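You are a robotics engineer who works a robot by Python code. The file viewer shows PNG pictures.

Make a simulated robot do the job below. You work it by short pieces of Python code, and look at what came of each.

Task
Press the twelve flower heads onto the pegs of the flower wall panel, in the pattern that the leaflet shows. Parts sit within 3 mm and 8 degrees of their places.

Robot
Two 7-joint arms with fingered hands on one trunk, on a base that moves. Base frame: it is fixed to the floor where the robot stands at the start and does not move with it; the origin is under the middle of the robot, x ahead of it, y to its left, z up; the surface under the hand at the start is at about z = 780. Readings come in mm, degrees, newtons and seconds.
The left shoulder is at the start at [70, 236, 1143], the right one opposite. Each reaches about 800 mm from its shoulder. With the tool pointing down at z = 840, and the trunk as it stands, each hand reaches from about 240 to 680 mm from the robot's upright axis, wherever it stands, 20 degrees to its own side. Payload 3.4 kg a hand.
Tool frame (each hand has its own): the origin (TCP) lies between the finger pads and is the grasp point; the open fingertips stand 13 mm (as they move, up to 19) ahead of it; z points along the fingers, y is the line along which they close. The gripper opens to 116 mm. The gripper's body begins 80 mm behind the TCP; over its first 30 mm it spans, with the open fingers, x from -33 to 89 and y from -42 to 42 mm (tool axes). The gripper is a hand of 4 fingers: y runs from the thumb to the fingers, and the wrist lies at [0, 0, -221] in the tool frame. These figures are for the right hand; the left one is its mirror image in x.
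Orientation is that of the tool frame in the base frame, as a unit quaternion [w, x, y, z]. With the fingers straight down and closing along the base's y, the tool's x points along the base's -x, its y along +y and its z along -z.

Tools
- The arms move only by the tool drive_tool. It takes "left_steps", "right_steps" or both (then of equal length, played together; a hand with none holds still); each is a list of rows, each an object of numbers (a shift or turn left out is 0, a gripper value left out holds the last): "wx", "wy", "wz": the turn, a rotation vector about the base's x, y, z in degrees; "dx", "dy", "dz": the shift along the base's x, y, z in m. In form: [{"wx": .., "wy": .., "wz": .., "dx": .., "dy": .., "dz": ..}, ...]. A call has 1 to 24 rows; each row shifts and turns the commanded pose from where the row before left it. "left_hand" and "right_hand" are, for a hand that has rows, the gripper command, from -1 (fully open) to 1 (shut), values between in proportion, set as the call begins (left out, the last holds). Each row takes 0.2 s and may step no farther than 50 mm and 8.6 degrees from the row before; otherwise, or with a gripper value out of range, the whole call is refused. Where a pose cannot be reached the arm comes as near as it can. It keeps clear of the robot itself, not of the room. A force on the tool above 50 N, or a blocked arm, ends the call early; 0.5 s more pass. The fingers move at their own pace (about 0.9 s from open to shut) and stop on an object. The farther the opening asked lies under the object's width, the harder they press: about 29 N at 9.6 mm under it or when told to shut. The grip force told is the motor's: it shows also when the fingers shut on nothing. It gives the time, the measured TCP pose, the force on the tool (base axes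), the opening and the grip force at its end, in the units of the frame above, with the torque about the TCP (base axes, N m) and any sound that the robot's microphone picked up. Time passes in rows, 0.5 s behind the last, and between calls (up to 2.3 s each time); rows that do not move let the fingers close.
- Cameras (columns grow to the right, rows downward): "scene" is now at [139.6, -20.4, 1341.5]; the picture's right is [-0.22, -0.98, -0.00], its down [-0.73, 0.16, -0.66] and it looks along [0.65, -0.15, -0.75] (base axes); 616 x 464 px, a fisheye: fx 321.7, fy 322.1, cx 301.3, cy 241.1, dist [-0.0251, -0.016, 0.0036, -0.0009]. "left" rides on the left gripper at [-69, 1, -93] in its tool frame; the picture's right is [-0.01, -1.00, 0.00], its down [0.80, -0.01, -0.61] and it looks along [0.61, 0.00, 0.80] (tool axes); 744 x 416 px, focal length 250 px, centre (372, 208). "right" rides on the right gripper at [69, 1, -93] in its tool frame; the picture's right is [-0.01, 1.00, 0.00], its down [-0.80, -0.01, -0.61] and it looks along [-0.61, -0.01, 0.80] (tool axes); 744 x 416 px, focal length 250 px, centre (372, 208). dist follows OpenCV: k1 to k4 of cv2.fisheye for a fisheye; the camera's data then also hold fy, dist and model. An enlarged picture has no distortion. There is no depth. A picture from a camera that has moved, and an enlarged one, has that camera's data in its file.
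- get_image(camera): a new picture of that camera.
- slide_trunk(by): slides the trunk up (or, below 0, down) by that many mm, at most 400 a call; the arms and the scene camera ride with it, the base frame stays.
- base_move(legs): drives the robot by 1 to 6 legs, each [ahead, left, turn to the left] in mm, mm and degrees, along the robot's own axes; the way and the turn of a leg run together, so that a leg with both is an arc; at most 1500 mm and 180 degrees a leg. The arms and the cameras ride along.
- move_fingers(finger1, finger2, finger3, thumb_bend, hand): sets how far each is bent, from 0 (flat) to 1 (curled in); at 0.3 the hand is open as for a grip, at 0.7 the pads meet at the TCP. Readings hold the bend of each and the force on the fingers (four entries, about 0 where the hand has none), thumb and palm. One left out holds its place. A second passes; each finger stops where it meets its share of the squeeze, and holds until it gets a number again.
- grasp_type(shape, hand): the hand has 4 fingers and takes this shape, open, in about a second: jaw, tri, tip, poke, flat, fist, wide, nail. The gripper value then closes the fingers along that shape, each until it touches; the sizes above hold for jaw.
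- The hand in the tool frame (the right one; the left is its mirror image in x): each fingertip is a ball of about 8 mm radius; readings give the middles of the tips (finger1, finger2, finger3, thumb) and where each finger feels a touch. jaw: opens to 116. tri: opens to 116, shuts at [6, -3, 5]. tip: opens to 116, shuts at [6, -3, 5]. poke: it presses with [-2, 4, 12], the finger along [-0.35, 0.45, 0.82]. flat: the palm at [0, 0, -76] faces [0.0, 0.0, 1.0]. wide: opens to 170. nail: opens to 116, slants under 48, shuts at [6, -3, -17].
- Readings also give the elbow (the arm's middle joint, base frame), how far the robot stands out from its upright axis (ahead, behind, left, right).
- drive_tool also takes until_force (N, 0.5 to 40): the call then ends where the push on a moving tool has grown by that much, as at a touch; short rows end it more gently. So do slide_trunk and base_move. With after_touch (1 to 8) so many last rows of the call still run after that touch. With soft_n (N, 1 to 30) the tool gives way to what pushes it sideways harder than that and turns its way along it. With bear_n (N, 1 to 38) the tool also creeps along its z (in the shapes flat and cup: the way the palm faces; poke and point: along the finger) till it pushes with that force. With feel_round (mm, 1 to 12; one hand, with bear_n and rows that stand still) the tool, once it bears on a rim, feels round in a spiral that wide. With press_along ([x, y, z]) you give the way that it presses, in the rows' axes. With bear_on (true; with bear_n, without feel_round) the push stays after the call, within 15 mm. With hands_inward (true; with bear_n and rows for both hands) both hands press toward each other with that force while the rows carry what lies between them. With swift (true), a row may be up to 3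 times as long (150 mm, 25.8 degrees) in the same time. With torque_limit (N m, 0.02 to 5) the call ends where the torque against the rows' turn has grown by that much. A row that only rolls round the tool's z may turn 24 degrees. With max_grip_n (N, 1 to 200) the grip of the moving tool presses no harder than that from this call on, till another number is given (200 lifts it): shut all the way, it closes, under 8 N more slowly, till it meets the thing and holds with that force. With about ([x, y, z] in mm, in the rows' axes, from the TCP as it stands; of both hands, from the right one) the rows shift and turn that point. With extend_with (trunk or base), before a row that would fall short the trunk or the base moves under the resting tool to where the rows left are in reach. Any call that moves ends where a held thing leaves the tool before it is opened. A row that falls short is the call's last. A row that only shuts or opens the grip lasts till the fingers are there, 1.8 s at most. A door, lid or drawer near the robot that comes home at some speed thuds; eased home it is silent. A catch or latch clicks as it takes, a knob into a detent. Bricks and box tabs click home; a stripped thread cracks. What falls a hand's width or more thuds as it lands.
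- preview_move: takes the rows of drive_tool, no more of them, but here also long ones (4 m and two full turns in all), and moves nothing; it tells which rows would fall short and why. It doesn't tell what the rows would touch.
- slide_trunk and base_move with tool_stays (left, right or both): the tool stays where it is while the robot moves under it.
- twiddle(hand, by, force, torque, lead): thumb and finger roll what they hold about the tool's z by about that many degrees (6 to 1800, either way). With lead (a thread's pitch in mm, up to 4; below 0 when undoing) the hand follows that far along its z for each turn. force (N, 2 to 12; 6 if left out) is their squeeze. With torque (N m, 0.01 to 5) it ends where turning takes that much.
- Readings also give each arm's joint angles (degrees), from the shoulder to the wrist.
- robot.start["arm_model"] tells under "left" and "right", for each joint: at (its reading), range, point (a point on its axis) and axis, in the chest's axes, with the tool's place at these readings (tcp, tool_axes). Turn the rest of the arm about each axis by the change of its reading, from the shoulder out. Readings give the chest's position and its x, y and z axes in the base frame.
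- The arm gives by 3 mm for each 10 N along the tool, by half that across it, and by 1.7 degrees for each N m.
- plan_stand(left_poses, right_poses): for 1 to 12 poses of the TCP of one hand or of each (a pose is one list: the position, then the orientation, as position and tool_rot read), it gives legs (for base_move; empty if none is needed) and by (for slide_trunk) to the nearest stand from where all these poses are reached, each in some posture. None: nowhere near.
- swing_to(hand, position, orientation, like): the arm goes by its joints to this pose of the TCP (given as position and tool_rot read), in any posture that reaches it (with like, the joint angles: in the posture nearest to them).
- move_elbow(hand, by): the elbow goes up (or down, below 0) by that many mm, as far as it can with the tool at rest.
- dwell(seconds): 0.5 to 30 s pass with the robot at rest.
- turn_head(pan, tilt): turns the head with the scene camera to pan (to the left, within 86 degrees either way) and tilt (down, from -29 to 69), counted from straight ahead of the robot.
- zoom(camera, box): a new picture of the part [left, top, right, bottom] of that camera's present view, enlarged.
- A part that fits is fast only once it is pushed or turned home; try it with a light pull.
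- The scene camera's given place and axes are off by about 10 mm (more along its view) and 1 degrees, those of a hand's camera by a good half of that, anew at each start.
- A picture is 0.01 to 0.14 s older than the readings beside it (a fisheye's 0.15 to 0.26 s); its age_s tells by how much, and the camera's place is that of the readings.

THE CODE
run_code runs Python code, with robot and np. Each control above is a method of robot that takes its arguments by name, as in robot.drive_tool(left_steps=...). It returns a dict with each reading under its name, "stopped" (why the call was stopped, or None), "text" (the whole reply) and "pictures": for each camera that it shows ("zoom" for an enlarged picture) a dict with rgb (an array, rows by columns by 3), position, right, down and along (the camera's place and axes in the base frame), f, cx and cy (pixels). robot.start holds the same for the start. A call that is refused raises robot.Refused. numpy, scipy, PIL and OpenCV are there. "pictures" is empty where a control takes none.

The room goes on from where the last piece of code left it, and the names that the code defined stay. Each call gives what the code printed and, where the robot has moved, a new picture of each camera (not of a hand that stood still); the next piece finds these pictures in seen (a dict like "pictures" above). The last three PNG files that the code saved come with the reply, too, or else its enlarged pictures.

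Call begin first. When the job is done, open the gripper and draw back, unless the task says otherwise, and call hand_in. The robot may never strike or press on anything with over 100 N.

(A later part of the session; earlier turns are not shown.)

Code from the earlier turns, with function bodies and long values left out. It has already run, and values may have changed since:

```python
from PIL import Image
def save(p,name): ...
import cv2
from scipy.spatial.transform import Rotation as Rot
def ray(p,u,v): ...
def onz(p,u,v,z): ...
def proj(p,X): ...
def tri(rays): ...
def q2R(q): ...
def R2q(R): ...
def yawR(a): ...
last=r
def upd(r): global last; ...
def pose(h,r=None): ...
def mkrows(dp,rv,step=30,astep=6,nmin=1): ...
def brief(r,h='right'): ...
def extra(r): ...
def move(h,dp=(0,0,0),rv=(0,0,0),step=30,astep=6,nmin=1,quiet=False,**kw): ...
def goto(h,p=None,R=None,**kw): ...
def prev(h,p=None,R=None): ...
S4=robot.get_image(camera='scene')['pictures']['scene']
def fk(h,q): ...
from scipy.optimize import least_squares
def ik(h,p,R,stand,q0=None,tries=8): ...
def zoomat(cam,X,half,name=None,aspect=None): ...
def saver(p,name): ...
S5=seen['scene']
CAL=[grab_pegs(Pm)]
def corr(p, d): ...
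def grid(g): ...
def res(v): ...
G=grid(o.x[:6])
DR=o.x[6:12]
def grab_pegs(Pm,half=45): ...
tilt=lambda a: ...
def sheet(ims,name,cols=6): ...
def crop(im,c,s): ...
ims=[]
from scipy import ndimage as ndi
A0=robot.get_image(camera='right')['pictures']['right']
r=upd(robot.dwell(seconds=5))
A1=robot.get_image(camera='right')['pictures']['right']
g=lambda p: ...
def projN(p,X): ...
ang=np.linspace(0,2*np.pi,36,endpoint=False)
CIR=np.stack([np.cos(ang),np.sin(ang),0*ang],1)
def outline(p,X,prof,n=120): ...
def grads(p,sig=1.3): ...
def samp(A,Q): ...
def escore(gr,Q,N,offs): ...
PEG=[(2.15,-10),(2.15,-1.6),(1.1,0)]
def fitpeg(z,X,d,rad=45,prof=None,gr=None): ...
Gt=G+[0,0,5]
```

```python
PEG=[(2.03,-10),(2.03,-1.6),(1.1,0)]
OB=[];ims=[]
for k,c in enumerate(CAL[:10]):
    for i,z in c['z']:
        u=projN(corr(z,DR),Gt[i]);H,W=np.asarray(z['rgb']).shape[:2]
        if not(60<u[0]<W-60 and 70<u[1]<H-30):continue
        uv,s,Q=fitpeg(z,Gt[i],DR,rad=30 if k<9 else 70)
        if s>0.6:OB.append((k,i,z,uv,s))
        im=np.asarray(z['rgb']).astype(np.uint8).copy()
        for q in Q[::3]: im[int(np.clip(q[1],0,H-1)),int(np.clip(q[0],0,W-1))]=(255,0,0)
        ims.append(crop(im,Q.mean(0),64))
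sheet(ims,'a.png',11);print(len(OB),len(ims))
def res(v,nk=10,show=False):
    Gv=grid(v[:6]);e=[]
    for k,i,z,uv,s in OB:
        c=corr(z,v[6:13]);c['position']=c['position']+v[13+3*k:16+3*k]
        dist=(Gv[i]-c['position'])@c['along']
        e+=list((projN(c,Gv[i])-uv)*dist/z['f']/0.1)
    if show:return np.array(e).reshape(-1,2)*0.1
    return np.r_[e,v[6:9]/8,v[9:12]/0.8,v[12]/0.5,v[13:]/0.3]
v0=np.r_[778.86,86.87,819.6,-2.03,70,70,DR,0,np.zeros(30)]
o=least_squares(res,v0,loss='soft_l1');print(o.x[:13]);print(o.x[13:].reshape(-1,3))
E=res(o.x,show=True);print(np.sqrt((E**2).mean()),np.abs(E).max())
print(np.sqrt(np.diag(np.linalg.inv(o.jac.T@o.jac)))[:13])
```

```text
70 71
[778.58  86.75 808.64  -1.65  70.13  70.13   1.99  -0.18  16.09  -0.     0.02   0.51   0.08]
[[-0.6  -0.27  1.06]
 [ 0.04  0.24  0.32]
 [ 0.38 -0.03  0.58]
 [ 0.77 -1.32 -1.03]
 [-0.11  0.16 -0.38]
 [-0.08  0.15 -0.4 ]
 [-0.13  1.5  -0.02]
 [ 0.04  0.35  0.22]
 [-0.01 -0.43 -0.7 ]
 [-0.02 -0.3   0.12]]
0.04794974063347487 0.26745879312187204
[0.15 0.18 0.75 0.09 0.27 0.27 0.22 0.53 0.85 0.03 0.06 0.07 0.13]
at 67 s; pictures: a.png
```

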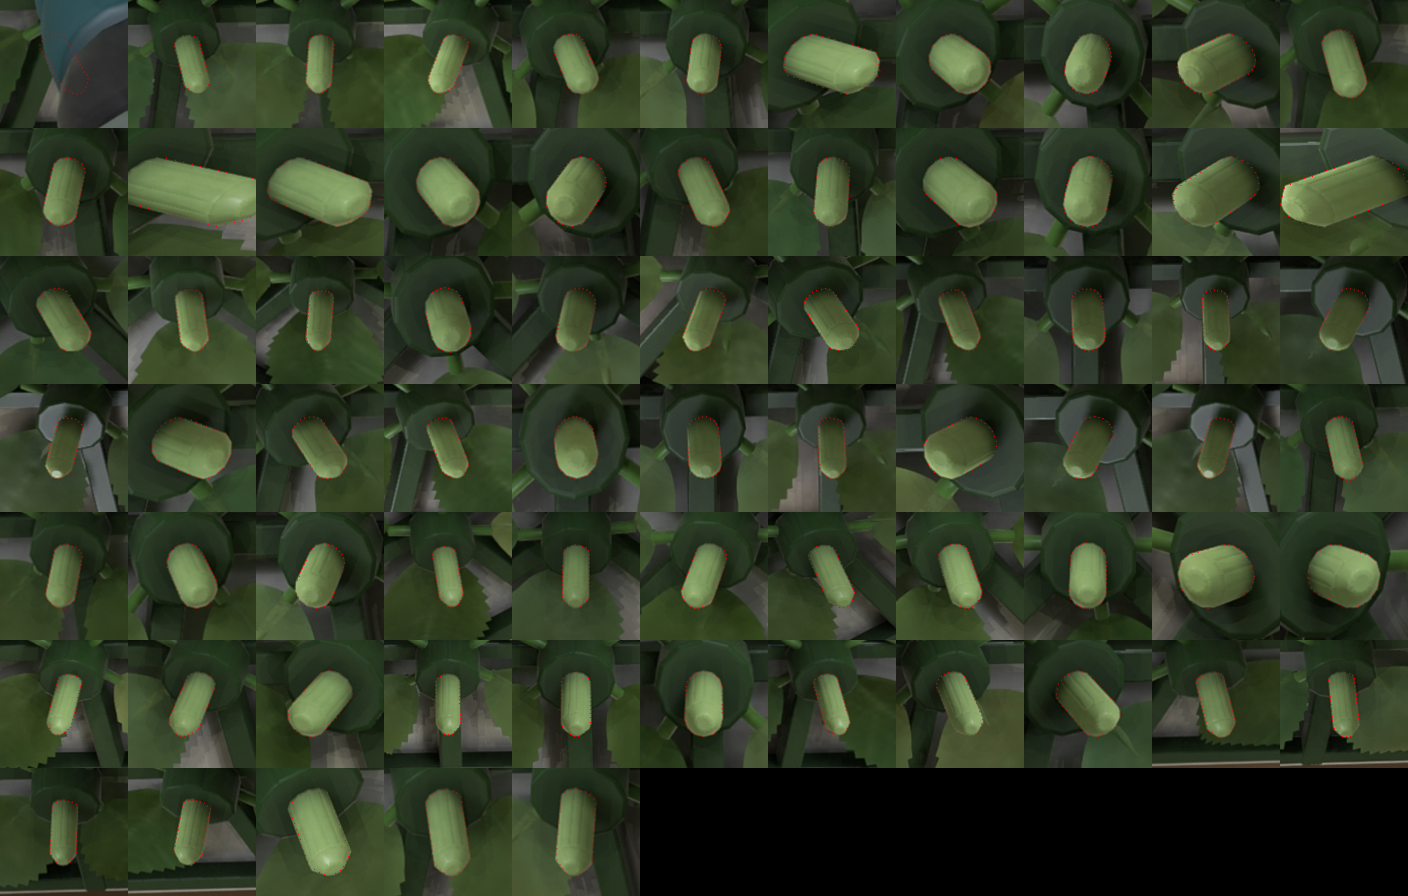

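```python
def res(v,show=False):
    Gv=grid(np.r_[v[:4],70,70]);e=[]
    for k,i,z,uv,s in OB:
        c=corr(z,v[4:10]);w=v[10+6*k:16+6*k];p0=CAL[k]['pose'][0]
        X=p0+Rot.from_rotvec(np.radians(w[3:])).apply(Gv[i]-p0)+w[:3]
        dist=(X-c['position'])@c['along']
        e+=list((projN(c,X)-uv)*dist/z['f']/0.06)
    if show:return np.array(e).reshape(-1,2)*0.06
    W=v[10:].reshape(-1,6)
    return np.r_[e,v[4:7]/8,v[7:10]/0.8,(W[:,:3]/0.6).ravel(),(W[:,3:]/0.15).ravel()]
o2=least_squares(res,np.r_[o.x[:4],o.x[6:12],np.zeros(60)],loss='soft_l1');print(o2.x[:10]);print(o2.x[10:].reshape(-1,6))
print(np.sqrt(np.diag(np.linalg.inv(o2.jac.T@o2.jac)))[:10],np.sqrt((res(o2.x,True)**2).mean()))
DR=o2.x[4:10].copy();G_old=o2.x[:4].copy()
c=corr(A1,DR);p,R=pose('right')
print('cam in tool',R.inv().apply(c['position']-p))
im=np.asarray(A1['rgb']).astype(np.uint8).copy()
for t in last['right_fingertips']:
    X=p+R.apply(t)
    for cc,col in((c,(255,0,0)),(A1,(255,255,0))):
        u=projN(cc,X);d=(X-cc['position'])@cc['along'];cv2.circle(im,(int(u[0]),int(u[1])),int(8*250/d),col,1)
Image.fromarray(im).resize((1488,832)).save('a.png')
r=goto('right',[740,110,900],yawR(-2))
Sn=robot.get_image(camera='scene')['pictures']['scene']
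print('leaf TR',tri([ray(S4,205,216),ray(S5,279,259),ray(Sn,243,247)]))
print('leaf BR',tri([ray(S4,211,362),ray(S5,277,416),ray(Sn,263,403)]))
```

```text
[778.55  86.81 808.92  -1.65   2.06  -0.1   16.33  -0.     0.03   0.51]
[[ 0.74  0.31 -1.   -0.03  0.1   0.02]
 [-0.01 -0.21 -0.24 -0.1  -0.02 -0.02]
 [-0.26  0.14 -0.71  0.03 -0.02 -0.08]
 [-0.72  1.37  1.04 -0.   -0.02 -0.  ]
 [ 0.07 -0.25  0.42  0.02 -0.06  0.05]
 [ 0.09 -0.24  0.38  0.01 -0.05  0.04]
 [ 0.19 -1.4  -0.03 -0.06 -0.    0.  ]
 [-0.1  -0.39 -0.3  -0.   -0.04  0.02]
 [ 0.03  0.26  0.6   0.05  0.07 -0.01]
 [-0.03  0.4  -0.11 -0.02  0.03 -0.02]]
[0.28 0.29 1.39 0.24 0.44 0.92 1.08 0.05 0.16 0.19] 0.015082737965418487
cam in tool [ 60.7    3.88 -77.88]
right pos [739.  112.1 899.3] rot [-0.11  0.   -2.29] F [0.0, 0.2, 0.4] w 116.1 g 0.2 stop None
["right joints allow a turn about the tool's z of: [200.0, -130.0]"]
leaf TR (array([ 583.21,  220.64, 1032.99]), [np.float64(1.9899723349720104), np.float64(4.306000574486244), np.float64(4.191394943057565)])
leaf BR (array([433.66, 221.25, 775.82]), [np.float64(2.8971623861233744), np.float64(1.7362533985657445), np.float64(3.203635790660904)])
at 68 s; pictures: scene, right, a.png
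```

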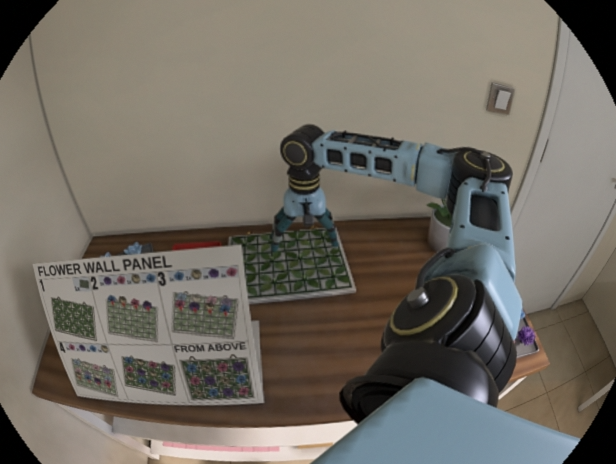

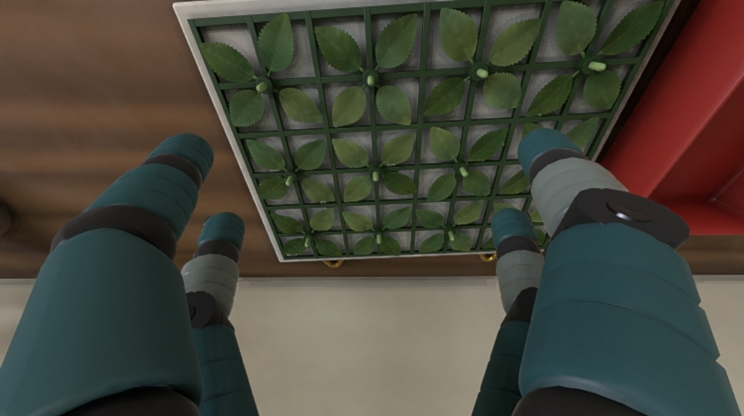

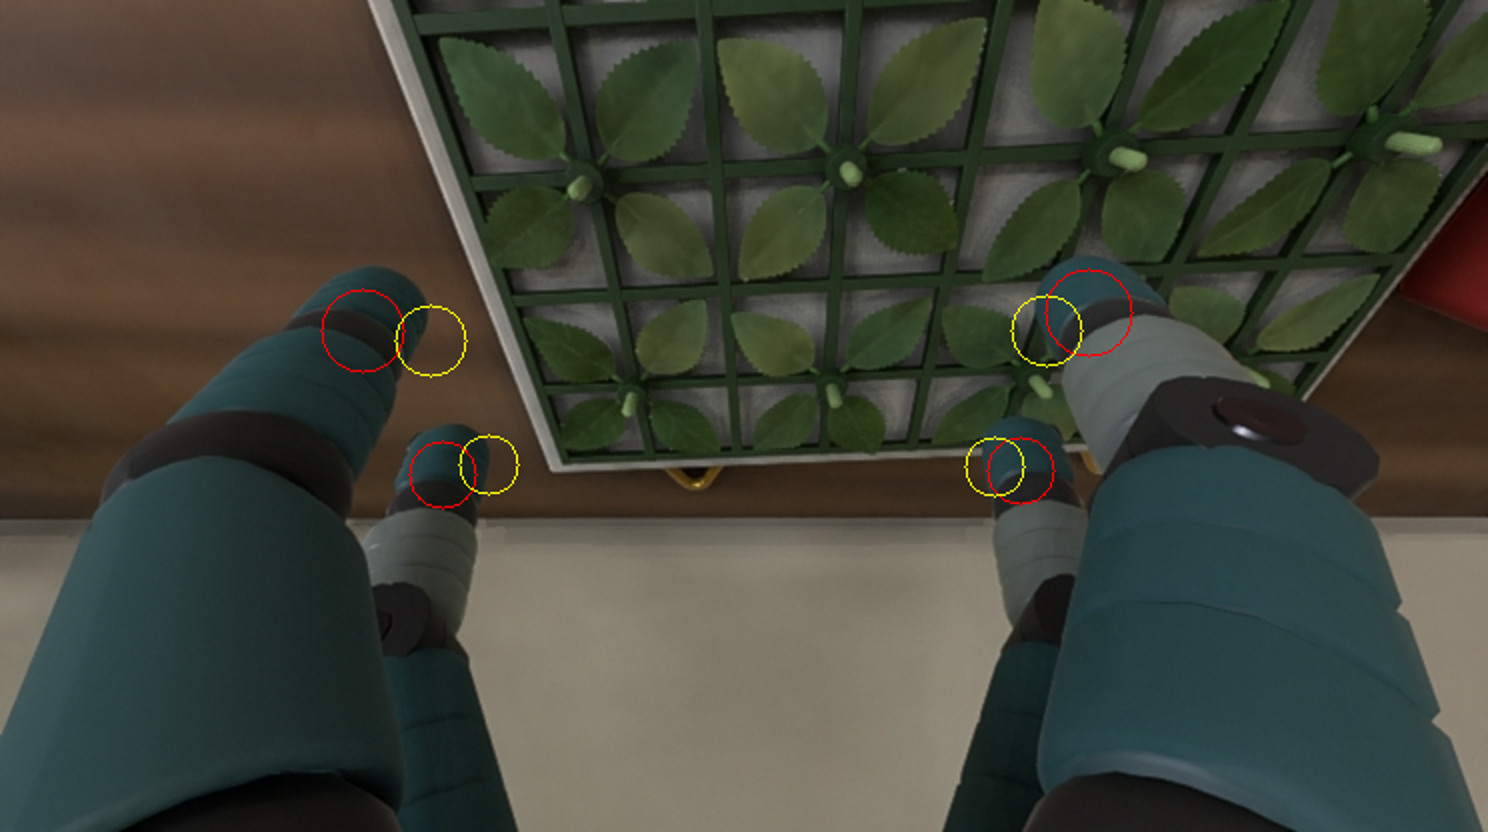

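```python
def gridp(g): return grid(np.r_[g[:4],70,70])
def zpeg(p,X,cam='right'):
    c=projN(corr(p,DR),X)
    x0=float(np.clip(c[0]-62,0,744-124));y0=float(np.clip(c[1]-35,0,416-70))
    return robot.zoom(camera=cam,box=[x0,y0,x0+124,y0+70])['pictures']['zoom']
def locate(g,idx,rad=30,name=None,fixyaw=False,smin=0.62):
    p=robot.get_image(camera='right')['pictures']['right'];Gv=gridp(g);ob=[];ims=[]
    for i in idx:
        z=zpeg(p,Gv[i]-[0,0,5]);uv,s,Q=fitpeg(z,Gv[i],DR,rad=rad)
        im=np.asarray(z['rgb']).astype(np.uint8).copy()
        for q in Q[::3]: im[int(np.clip(q[1],0,im.shape[0]-1)),int(np.clip(q[0],0,im.shape[1]-1))]=(255,0,0)
        ims.append(crop(im,Q.mean(0),80))
        if s>smin: ob.append((i,corr(z,DR),uv))
        else: print('peg',i,'weak',round(s,2))
    if name: sheet(ims,name,min(6,len(ims)))
    def f(v):
        Gv=gridp(v);e=[]
        for i,c,uv in ob: e+=list((projN(c,Gv[i])-uv)*((Gv[i]-c['position'])@c['along'])/c['f']/0.06)
        return np.r_[e,(v[:2]-g[:2])/20,(v[2]-g[2])/1.0,(v[3]-g[3])/(0.05 if fixyaw else 3)]
    o=least_squares(f,np.array(g,float))
    return o.x,(np.abs(o.fun[:-4]).max()*0.06 if ob else 99),len(ob)
p=seen['right'];c=corr(p,DR)
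pts={11:(261,89),10:(371,80),9:(482,73),8:(597,66),7:(289,181),6:(375,177),5:(463,172),3:(307,243),2:(379,240),1:(451,236)}
o=least_squares(lambda v:np.concatenate([projN(c,gridp([v[0],v[1],804,v[2]])[i])-uv for i,uv in pts.items()]),[778,150,-2]);print(o.x)
GP,e,n=locate(np.array([o.x[0],o.x[1],808.9,o.x[2]]),[11,10,9,7,6,5,3,2],name='a.png');print(GP,e,n,GP-G_old);print(gridp(GP))
cmd=np.zeros(3);p00=pose('right')[0];g00=GP.copy()
for d in [(0,0,-20),(0,0,-15),(1,0,0),(0,1,0),(0,-2,0),(-2,0,0),(0,0,-5),(0,0,25)]:
    r=move('right',d,quiet=True,step=10);cmd+=d
    r=upd(robot.dwell(seconds=0.5))
    g,e,n=locate(GP,[11,10,9,6],fixyaw=True);m=pose('right')[0]-p00
    print('cmd',cmd,'meas-cmd',m-cmd,'true-cmd',m-(g-g00)[:3]-cmd,round(e,2),n)
```

```text
[783.42 148.56   0.  ]
[783.45 148.9  809.26  -0.12] 0.07048065086269663 8 [ 4.9  62.09  0.33  1.53]
[[853.66 253.76 809.26]
 [853.52 183.76 809.26]
 [853.37 113.76 809.26]
 [853.23  43.76 809.26]
 [783.66 253.9  809.26]
 [783.52 183.9  809.26]
 [783.37 113.9  809.26]
 [783.23  43.9  809.26]
 [713.66 254.04 809.26]
 [713.52 184.04 809.26]
 [713.37 114.04 809.26]
 [713.23  44.04 809.26]]
cmd [  0.   0. -20.] meas-cmd [ 1.3 -0.8  0.6] true-cmd [ 1.52 -2.01  1.12] 0.04 4
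cmd [  0.   0. -35.] meas-cmd [ 1.4 -0.9 -0.8] true-cmd [ 1.28 -2.32 -0.06] 0.05 4
cmd [  1.   0. -35.] meas-cmd [ 1.3  1.  -0.2] true-cmd [ 2.41 -0.51  0.47] 0.07 4
cmd [  1.   1. -35.] meas-cmd [0.8 0.2 0.2] true-cmd [ 0.36 -1.61  1.23] 0.04 4
cmd [  1.  -1. -35.] meas-cmd [ 1.4 -0.7 -0.6] true-cmd [ 0.89 -2.06 -1.07] 0.02 4
cmd [ -1.  -1. -35.] meas-cmd [-0.1  0.6  0.1] true-cmd [-0.14 -0.73  0.66] 0.08 4
cmd [ -1.  -1. -40.] meas-cmd [ 0.2 -0.5 -0.8] true-cmd [ 0.55 -0.74 -0.26] 0.04 4
cmd [ -1.  -1. -15.] meas-cmd [ 1.2 -0.9 -0.5] true-cmd [ 0.63 -2.19 -0.56] 0.04 4
at 78 s; pictures: scene, right, a.png
```

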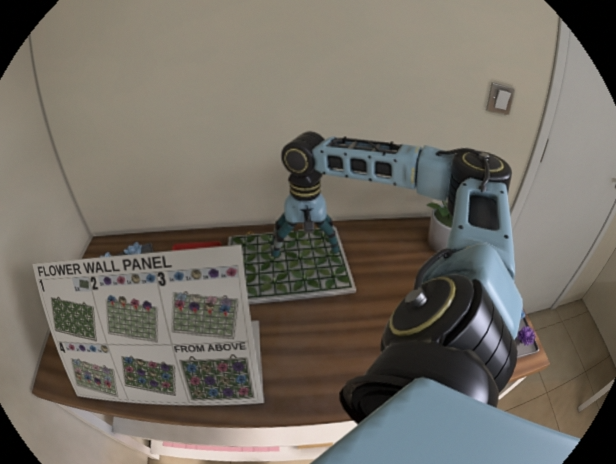

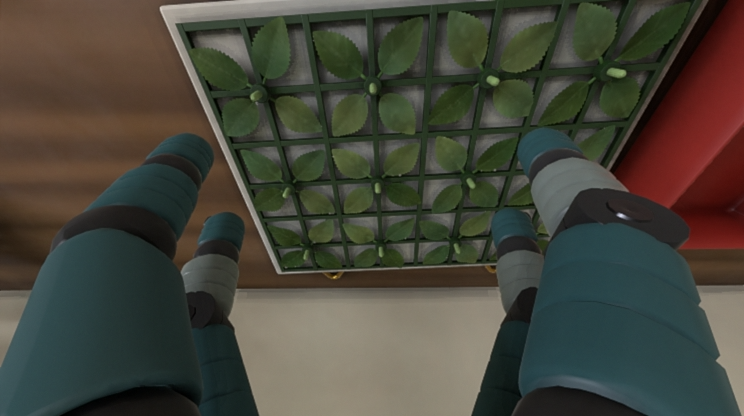

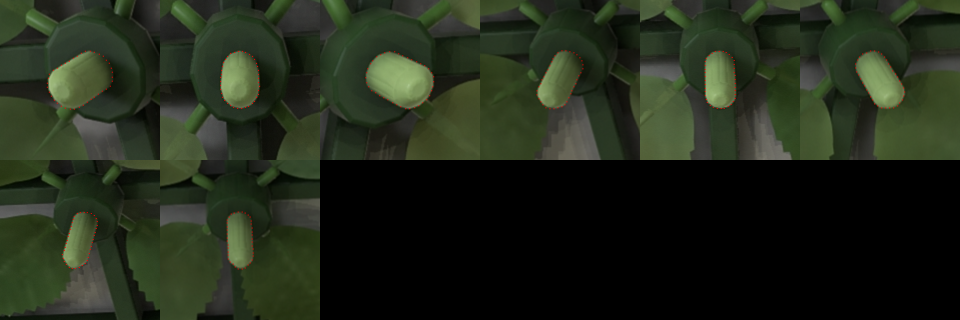

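```python
def heading(): return last['robot x, y, heading'][2]
def turn_to(h,xy=(95,152)):
    x,y,th=last['robot x, y, heading']
    d=Rot.from_euler('z',-th,degrees=True).apply([xy[0]-x,xy[1]-y,0])
    if np.linalg.norm(d)<5:d*=0
    # the leg's way runs along the robot's own axes, so shift first, turn after
    legs=([[float(d[0]),float(d[1]),0]] if d.any() else [])+[[0,0,float(h-th)]]
    r=upd(robot.base_move(legs=legs))
    print('base',r['robot x, y, heading'],r['stopped'],extra(r));return r
r=goto('right',[700,90,960],yawR(-2))
r=goto('right',[600,20,970],yawR(10))
print(r['right_joint angles'],r['right_elbow'])
r=turn_to(3);brief(r)
r=upd(robot.turn_head(pan=-42,tilt=45))
r=goto('right',[400,-270,910],yawR(-5))
print(r['right_joint angles'],r['right_elbow'])
TA=zoomat('right',[520,-270,800],150,'a.png')
```

```text
right pos [701.9  91.8 959.3] rot [ 0.11  0.11 -1.95] F [-0.1, -0.1, -0.4] w 116.1 g 0.0 stop None
["right joints allow a turn about the tool's z of: [200.0, -140.0]"]
right pos [597.2  20.8 969.7] rot [-0.11 -0.23 10.21] F [0.1, 0.9, -0.7] w 116.1 g 0.0 stop None
["right joints allow a turn about the tool's z of: [230.0, -120.0]"]
[54.5, 134.9, -59.5, 133.6, 110.0, -76.0, -48.9] [385.4, -196.4, 1253.5]
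base [97.0, 151.3, 4.0] None []
right pos [ 361.3 -291.5  972. ] rot [ -0.23   0.12 -34.08] F [-0.5, -0.6, -0.1] w 116.1 g 0.1 stop None
right pos [ 400.1 -271.7  909.5] rot [-0.11  0.11 -4.93] F [0.4, 0.7, 0.3] w 116.1 g 0.1 stop None
["right joints allow a turn about the tool's z of: [240.0, -100.0]"]
[49.5, 121.0, -63.2, 131.7, 98.9, -70.3, -67.1] [119.3, -333.2, 1230.0]
at 86 s; pictures: scene, right, left, a.png
```

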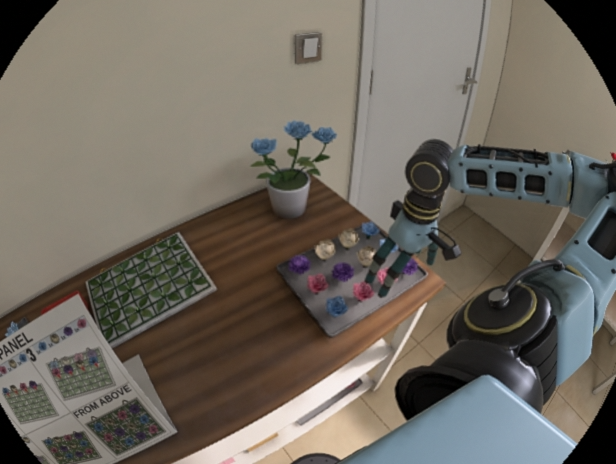

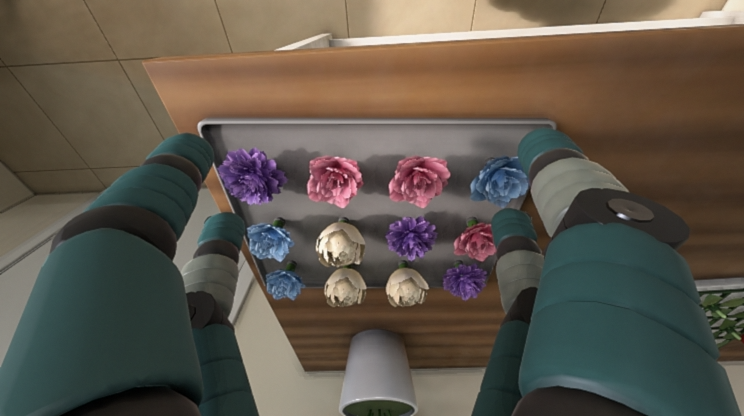

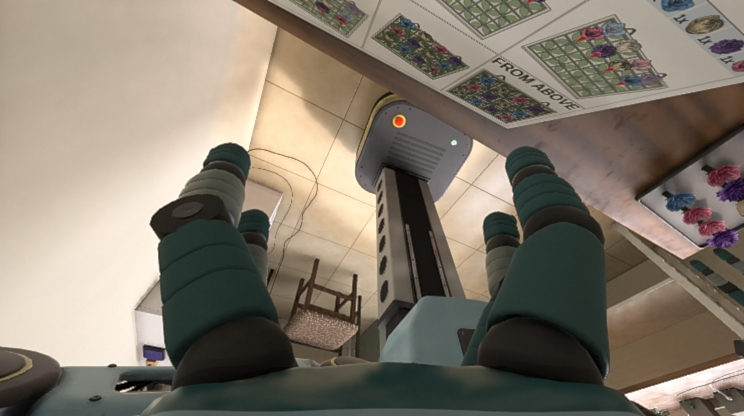

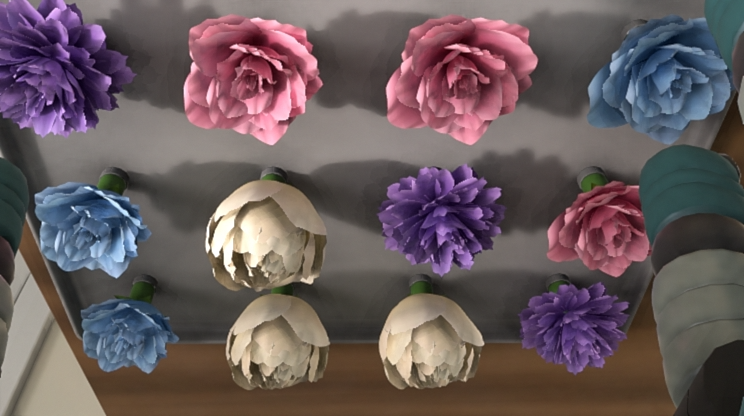

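```python
r=goto('right',[400,-272,885],tilt(20)*yawR(-5))
TB=zoomat('right',[500,-272,790],150,'a.png')
r=goto('right',[470,-160,910],yawR(-50))
r=goto('right',[526,-110,875],yawR(-95))
TC=zoomat('right',[521,-230,790],130,'b.png')
print(r['right_joint angles'],r['right_elbow'])
```

```text
right pos [ 399.4 -270.6  884.4] rot [  1.04 -20.4   -4.96] F [-0.1, -0.1, -0.3] w 116.1 g 0.0 stop None
["right joints allow a turn about the tool's z of: [240.0, -100.0]"]
right pos [ 469.4 -160.   909. ] rot [  0.12   0.24 -50.16] F [-0.3, 0.4, 0.9] w 116.1 g 0.0 stop None
["right joints allow a turn about the tool's z of: [160.0, -170.0]"]
right pos [ 526.6 -111.4  874.4] rot [ -0.64   0.   -94.78] F [-0.2, 0.3, 0.3] w 116.1 g 0.0 stop None
["right joints allow a turn about the tool's z of: [120.0, -220.0]"]
[52.6, 69.1, -56.6, 117.5, 78.0, -94.3, 53.0] [303.6, -319.3, 1081.0]
at 92 s; pictures: scene, right, a.png, b.png
```

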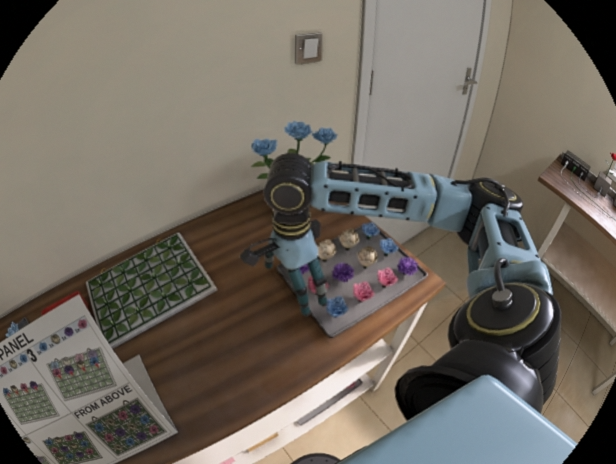

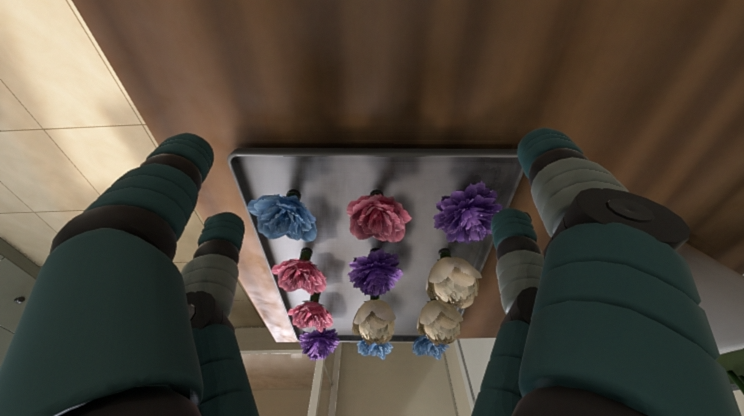

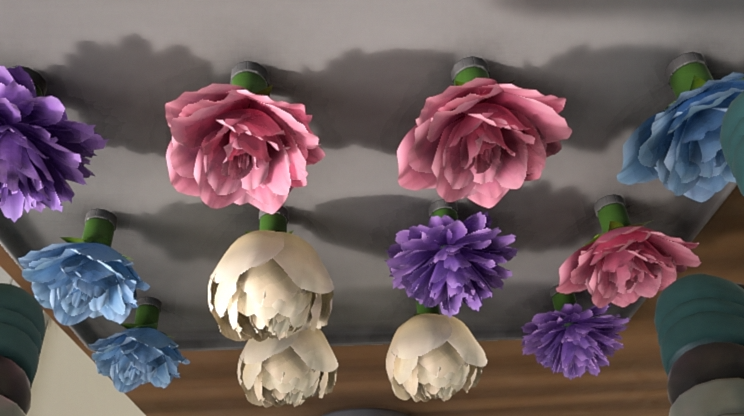

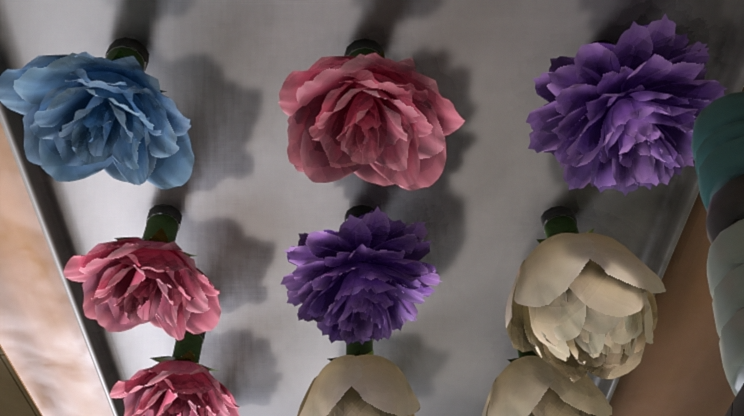

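```python
tobs=[(TB,{8:(688,53),9:(469,57),10:(248,62),4:(610,194),5:(443,200),7:(100,209),3:(148,297)}),
(TA,{4:(592,166),6:(274,166),7:(114,167),0:(558,275),1:(421,274),3:(145,274)}),
(TC,{8:(128,38),4:(365,39),9:(165,205),5:(360,206),1:(560,206)})]
def res(v):
    Gv=grid(v);e=[]
    for p,ob in tobs:
        c=corr(p,DR)
        for i,uv in ob.items():
            Q=projN(c,Gv[i]+5.9*CIR);e+=list(np.array([projN(c,Gv[i])[0],Q[:,1].min()])-uv)
    return np.array(e)
o=least_squares(res,[520,-275,782,-5,67,67]);print(o.x,o.fun.round(1))
GT=o.x.copy();TP=grid(GT);print(TP)
TRAY=['purple','cream','cream','blue','pink','purple','cream','blue','blue','pink','pink','purple']
r=goto('right',[540,-150,900],yawR(-50))
r=goto('right',[TP[0][0],TP[0][1],880],yawR(GT[3]))
for hv in (-0.6,-0.4,-0.2,0.0):
    r=upd(robot.drive_tool(right_steps=[{}]*3,right_hand=hv));print(hv,r['right_width'],r['right_fingertips'],r['right_bend'])
r=upd(robot.drive_tool(right_steps=[{}]*3,right_hand=-0.1));print(r['right_width'],r['right_fingertips'])
Z=zoomat('scene',[TP[0][0],TP[0][1],850],50,'a.png')
```

```text
[ 515.34 -275.81  781.24   -5.75   69.06   69.4 ] [ 1.  -2.9  2.2 -1.5  0.8 -1.1  2.6  0.   1.4 -0.7 -0.1  1.1  0.5  1.2  0.2 -1.9 -0.4 -1.  -0.1 -1.5  1.  -3.3  0.1 -1.8 -0.1 -0.8  2.   1.8  1.6  1.2  2.3
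  2.8  4.1  2.1  1.2  2.5]
[[ 594.49 -179.16  781.24]
 [ 587.53 -248.21  781.24]
 [ 580.57 -317.26  781.24]
 [ 573.61 -386.3   781.24]
 [ 525.78 -172.24  781.24]
 [ 518.82 -241.28  781.24]
 [ 511.86 -310.33  781.24]
 [ 504.9  -379.38  781.24]
 [ 457.07 -165.31  781.24]
 [ 450.11 -234.36  781.24]
 [ 443.15 -303.41  781.24]
 [ 436.19 -372.46  781.24]]
right pos [ 541.4 -148.2  899.7] rot [  0.59   0.35 -50.16] F [-0.3, 0.6, 0.6] w 116.1 g 0.1 stop None
["right joints allow a turn about the tool's z of: [170.0, -170.0]"]
right pos [ 594.2 -179.6  879.8] rot [-0.11 -0.11 -5.5 ] F [0.8, 0.7, 0.2] w 116.1 g 0.1 stop None
["right joints allow a turn about the tool's z of: [220.0, -120.0]"]
-0.6 92.5 [[19.0, 52.9, 5.5], [-20.1, 54.0, 5.3], [-18.9, -53.7, 4.8], [18.5, -53.8, 4.2]] [0.39, 0.39, 0.39, 0.38]
-0.4 81.8 [[18.4, 48.6, 5.3], [-19.7, 48.6, 4.5], [-19.1, -48.5, 5.0], [19.0, -49.3, 4.7]] [0.42, 0.42, 0.42, 0.42]
-0.2 69.4 [[18.8, 41.7, 5.1], [-19.0, 41.7, 4.6], [-19.8, -41.8, 5.5], [18.5, -42.9, 5.7]] [0.46, 0.46, 0.46, 0.46]
0.0 57.4 [[19.0, 37.3, 5.4], [-19.1, 36.9, 4.0], [-18.5, -37.0, 5.0], [19.0, -37.6, 5.4]] [0.5, 0.5, 0.5, 0.5]
62.7 [[18.9, 40.3, 4.7], [-19.1, 39.9, 5.1], [-19.3, -39.8, 5.3], [18.8, -39.6, 5.0]]
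at 103 s; pictures: scene, right, a.png
```

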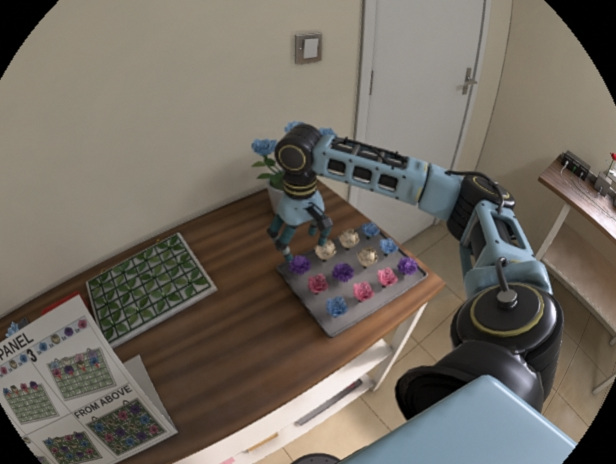

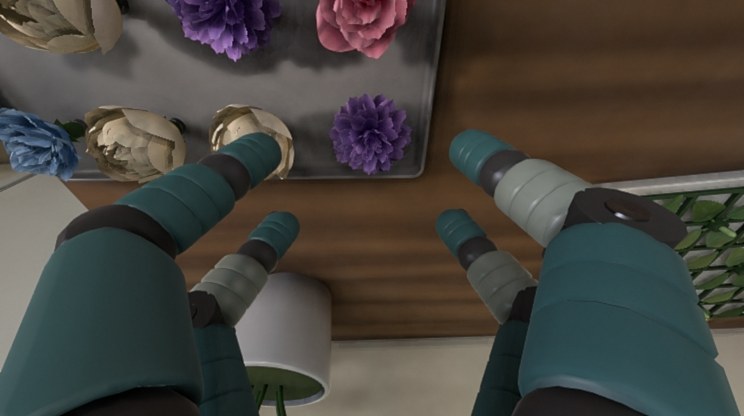

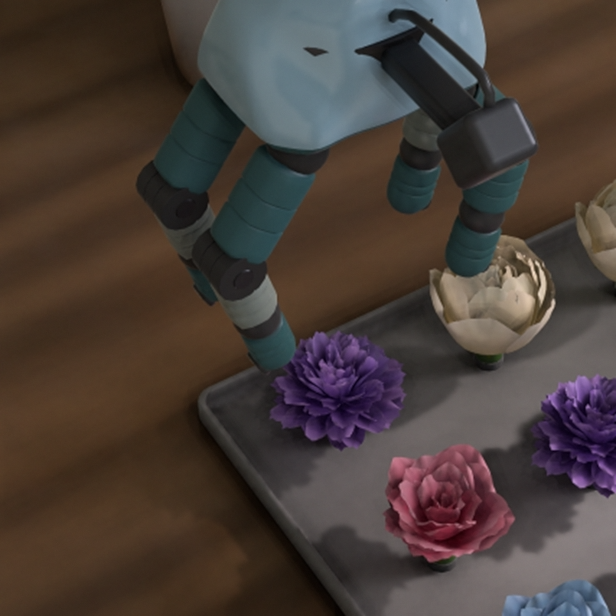

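```python
def grip(v,n=3,**kw):
    r=upd(robot.drive_tool(right_steps=[{}]*n,right_hand=v,**kw))
    print('w',r['right_width'],'g',r['right_grip_force'],'ff',r['right_finger forces'],'tips',r['right_fingertips'],'F',r['right_force'],r['stopped'],extra(r));return r
r=grip(0.12)
r=goto('right',[TP[0][0],TP[0][1],842],yawR(GT[3]),step=15)
r=goto('right',[TP[0][0],TP[0][1],815],step=5,until_force=2.5)
print(r['right_finger forces'])
Z0=zoomat('scene',[TP[0][0],TP[0][1],820],40,'a.png')
Zr0=robot.zoom(camera='right',box=[232,110,512,270])['pictures']['zoom'];save(Zr0,'b.png')
```

```text
w 50.4 g 0.2 ff [0.0, 0.0, 0.1, 0.0, 0.0, 0.0] tips [[18.5, 33.0, 4.1], [-18.9, 33.1, 4.1], [-18.5, -33.7, 3.5], [19.2, -32.7, 4.2]] F [-0.4, 0.5, -0.7] None ['left_mean force: [0.09, 0.04, -0.09]', 'right_mean force: [-0.24, -0.02, 0.03]', "right joints allow a turn about the tool's z of: [220.0, -120.0]"]
right pos [ 594.  -179.6  842.2] rot [-0.11  0.11 -5.96] F [0.1, -1.0, -0.9] w 50.9 g 0.0 stop None
["right joints allow a turn about the tool's z of: [240.0, -120.0]"]
right pos [ 592.9 -178.6  815.7] rot [-0.11  0.11 -6.07] F [0.4, -0.7, -0.2] w 50.9 g 0.1 stop None
["right joints allow a turn about the tool's z of: [230.0, -120.0]"]
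[0.1, 0.0, 0.0, 0.0, 0.1, 0.1]
at 107 s; pictures: scene, right, a.png, b.png
```

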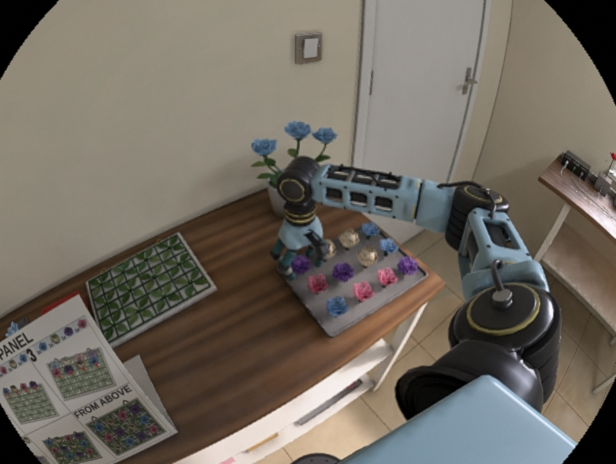

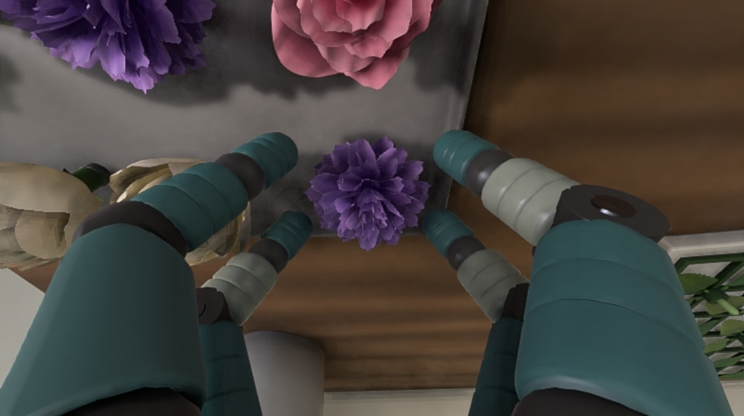

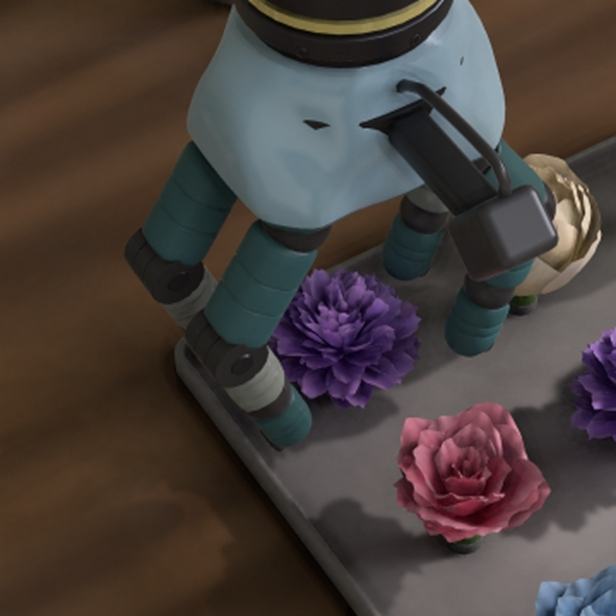

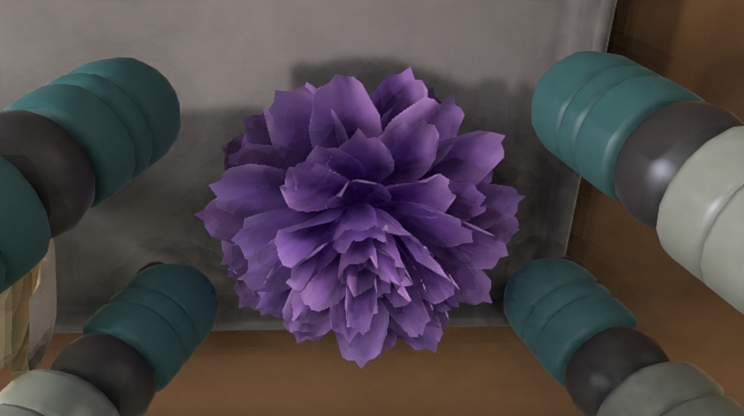

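```python
r=upd(robot.drive_tool(right_steps=[{}]*8,right_hand=0.85,max_grip_n=6))
print('\n'.join(l for l in r['text'].split('\n') if not l.startswith('left')))
Z1=zoomat('scene',[TP[0][0],TP[0][1],820],40,'a.png')
Zr1=robot.zoom(camera='right',box=[232,110,512,270])['pictures']['zoom'];save(Zr1,'b.png')
```

```text
clock: 109.4
right_position: [593.1, -179.0, 816.0]
right_tool_rot: [-0.001, 0.053, 0.999, -0.001]
right_force: [0.1, 0.6, -0.6]
right_mean force: [-0.02, 0.55, 0.08]
right_ft_torque: [0.03, 0.02, 0.01]
right_width: 32.7
right_grip_force: 6.1
right_shape: jaw
right_bend: [0.58, 0.58, 0.58, 0.6]
right_finger forces: [6.5, 5.9, 6.0, 0.1, 4.3, 0.0]
right_fingertips: [[18.8, 25.8, 5.5], [-18.8, 24.6, 4.4], [-18.9, -26.1, 5.3], [19.5, -21.8, 4.7]]
right_touch: [[14.8, 20.3, 4.1], [-14.9, 20.5, 5.1], [-16.6, -20.6, 2.3], [15.4, -17.3, 3.8]]
right_joint angles: [52.6, 64.9, -61.1, 94.4, 74.5, -85.5, -53.7]
right_elbow: [315.6, -308.5, 1068.1]
right joints allow a turn about the tool's z of: [230.0, -120.0]
trunk travel left (down, up): [-648.0, 292.0]
robot x, y, heading: [97.1, 151.3, 4.1]
stands out: [521.0, 263.0, 561.0, 542.0]
chest position: [97.3, 151.2, 1142.0]
chest axes: [[0.9976, 0.0693, -0.0022], [-0.0693, 0.9976, 0.0], [0.0022, 0.0002, 1.0]]
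head pan, tilt: [-42.0, 44.9]
at 109 s; pictures: scene, right, a.png, b.png
```

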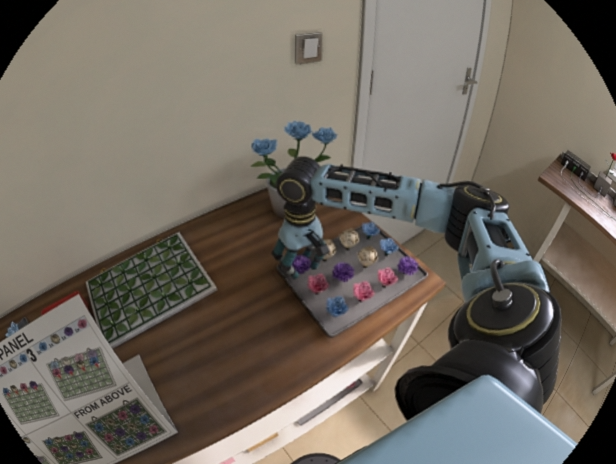

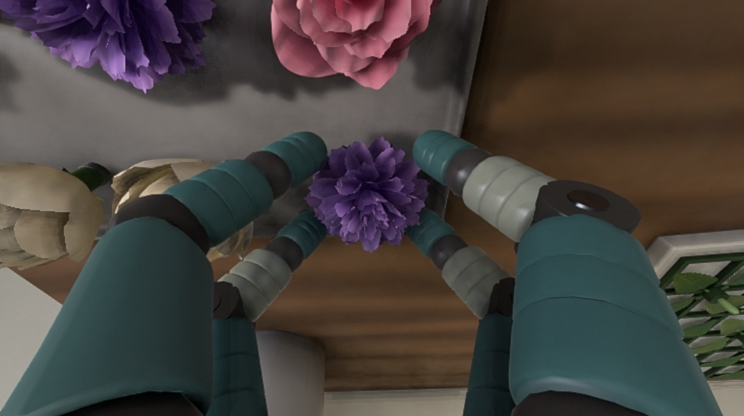

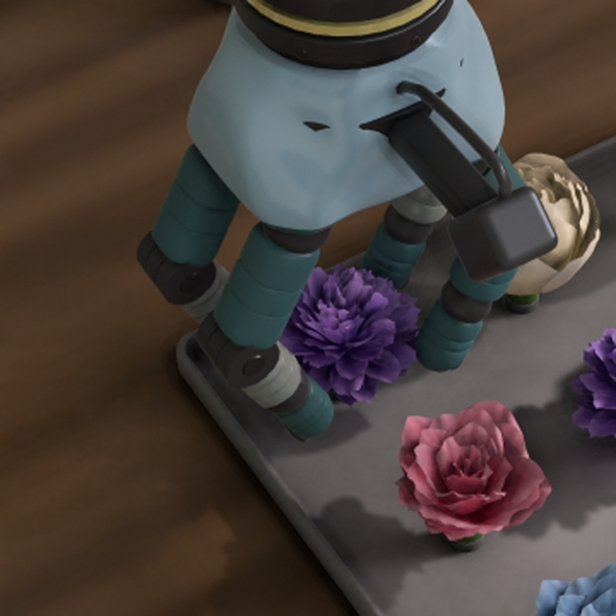

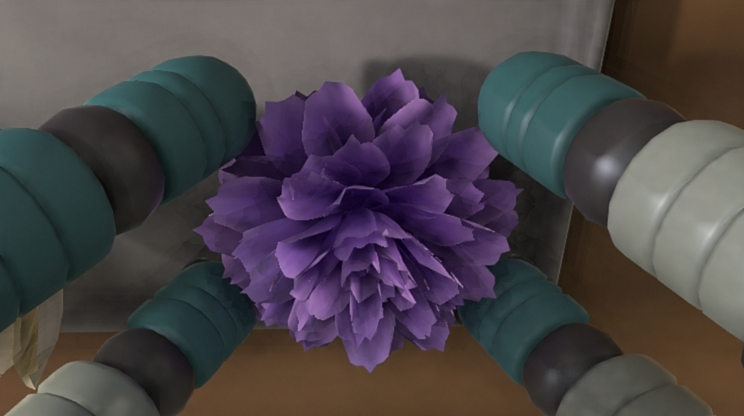

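```python
def hs(r=None):
    r=r or last
    print('w',r['right_width'],'g',r['right_grip_force'],'ff',r['right_finger forces'],'tips',r['right_fingertips'],'touch',r.get('right_touch'))
r=move('right',(0,0,15),step=3);hs()
r=move('right',(0,0,45),step=10);hs()
Z2=zoomat('scene',[TP[0][0],TP[0][1],835],40,'a.png')
Zr2=robot.zoom(camera='right',box=[232,110,512,270])['pictures']['zoom'];save(Zr2,'b.png')
Zp=zpeg(robot.get_image(camera='right')['pictures']['right'],TP[0]+[0,0,8]);save(Zp,'c.png')
```

```text
right pos [ 593.4 -180.9  830.5] rot [-0.11  0.11 -6.07] F [-0.4, -0.5, 0.2] w 32.8 g 5.6 stop None
['right_touch: [[15.1, 21.2, 4.2], [-14.8, 19.9, 5.3], [-16.5, -21.5, 1.6], [15.1, -16.6, 4.4]]', "right joints allow a turn about the tool's z of: [230.0, -120.0]"]
w 32.8 g 5.6 ff [6.4, 5.5, 6.1, 0.0, 4.5, 0.0] tips [[18.8, 25.8, 5.5], [-18.8, 24.6, 4.4], [-18.9, -26.1, 5.3], [19.5, -21.8, 4.7]] touch [[15.1, 21.2, 4.2], [-14.8, 19.9, 5.3], [-16.5, -21.5, 1.6], [15.1, -16.6, 4.4]]
right pos [ 592.5 -181.7  877.9] rot [-0.11  0.11 -6.07] F [-0.3, -0.5, -0.5] w 32.8 g 5.7 stop None
['right_touch: [[15.1, 20.7, 3.3], [-14.5, 19.6, 5.2], [-15.5, -21.0, 2.1], [14.5, -17.1, 4.3]]', "right joints allow a turn about the tool's z of: [220.0, -120.0]"]
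w 32.8 g 5.7 ff [6.3, 5.8, 6.2, 0.0, 4.7, 0.0] tips [[18.8, 25.8, 5.5], [-18.8, 24.6, 4.4], [-18.9, -26.1, 5.3], [19.5, -21.8, 4.7]] touch [[15.1, 20.7, 3.3], [-14.5, 19.6, 5.2], [-15.5, -21.0, 2.1], [14.5, -17.1, 4.3]]
at 112 s; pictures: scene, right, a.png, b.png, c.png
```

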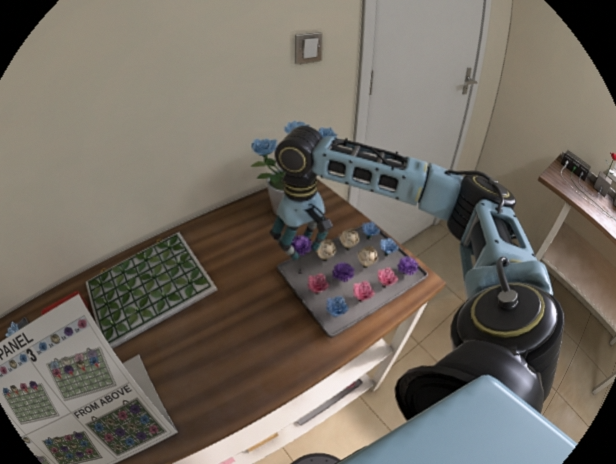

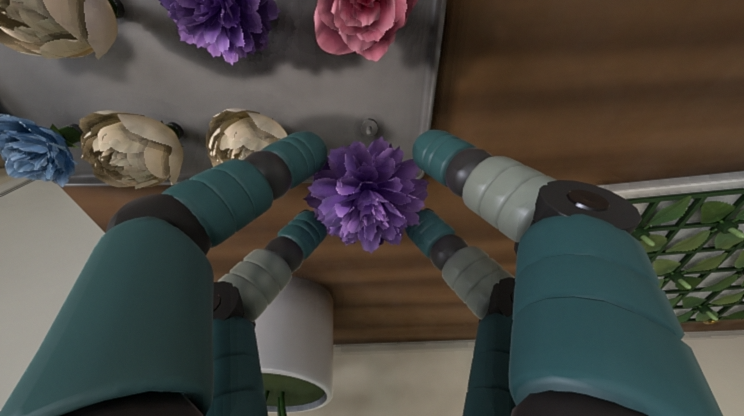

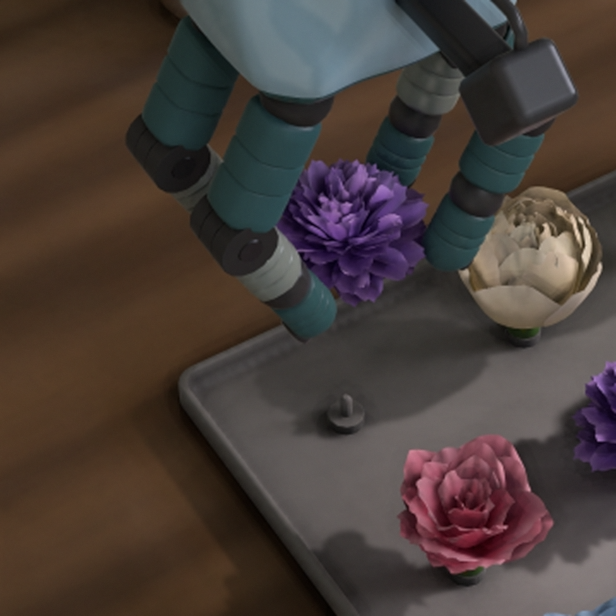

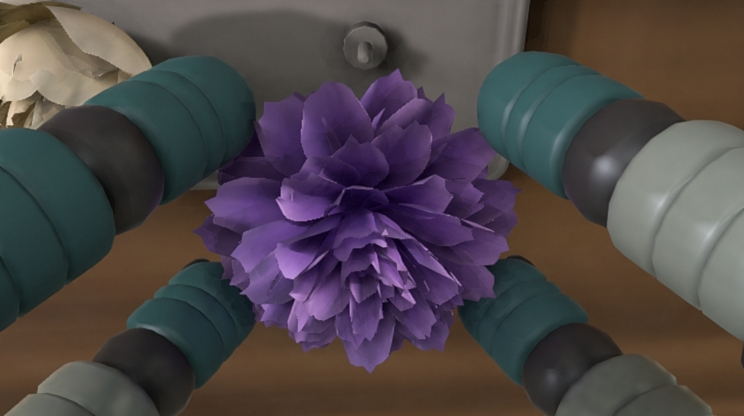

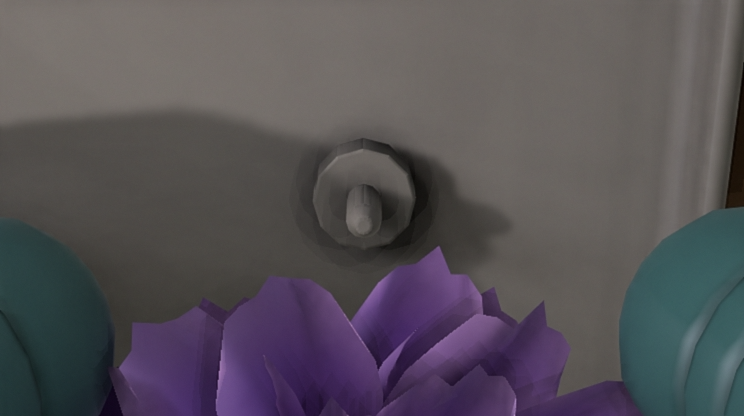

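```python
c=corr(Zp,DR);postA=onz(c,364.5,197,785);print('post',postA,'stem in tool (from grip pose)',yawR(-6.07).inv().apply(postA-[593.1,-179.0,816.0]))
r=goto('right',[540,-150,960],yawR(-5))
RV=Rot.from_rotvec(np.radians(25)*np.array([-np.sin(np.radians(-35)),np.cos(np.radians(-35)),0])*-1)
print(RV.apply([0,0,-1]))
print(prev('right',[500,-150,1080],RV*yawR(-35)))
r=goto('right',[500,-150,1080],RV*yawR(-35));hs()
print(r['right_joint angles'],r['right_elbow'])
p,R=pose('right')
V0=zoomat('scene',p+R.apply([0,0,20]),50,'a.png');print(V0['position'])
```

```text
post [ 594.64 -180.03  785.  ] stem in tool (from grip pose) [-1.64 -0.87 31.  ]
right pos [ 540.3 -147.1  956.2] rot [ 0.11  0.23 -5.16] F [-0.7, -0.1, 0.5] w 33.4 g 6.0 stop None
['right_touch: [[14.8, 20.7, 4.1], [-14.3, 20.0, 4.6], [-16.5, -21.0, 1.9], [14.1, -18.1, 4.3]]', "right joints allow a turn about the tool's z of: [210.0, -130.0]"]
[ 0.35 -0.24 -0.91]
every row is in reach
right fingertips at the last pose, as now bent (base frame): [[502.0, -122.0, 1070.0], [531.0, -141.0, 1087.0], [502.0, -183.0, 1086.0], [476.0, -161.0, 1071.0]]
right pos [ 501.1 -151.8 1083. ] rot [ -7.98 -24.51 -34.25] F [0.1, 0.0, 0.0] w 33.4 g 6.1 stop None
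['right_touch: [[15.0, 21.5, 3.8], [-15.0, 20.2, 5.2], [-16.5, -20.8, 1.7], [14.8, -18.1, 3.4]]', "right joints allow a turn about the tool's z of: [170.0, -170.0]"]
w 33.4 g 6.1 ff [6.4, 6.5, 6.6, 0.0, 5.4, 0.1] tips [[19.3, 25.1, 3.8], [-19.4, 25.4, 4.4], [-18.9, -26.1, 5.3], [17.9, -22.2, 4.2]] touch [[15.0, 21.5, 3.8], [-15.0, 20.2, 5.2], [-16.5, -20.8, 1.7], [14.8, -18.1, 3.4]]
[81.4, 77.4, -49.9, 134.8, 84.2, -115.5, -1.5] [283.0, -334.8, 1151.8]
[ 220.4   98.7 1350.8]
at 116 s; pictures: scene, right, a.png
```

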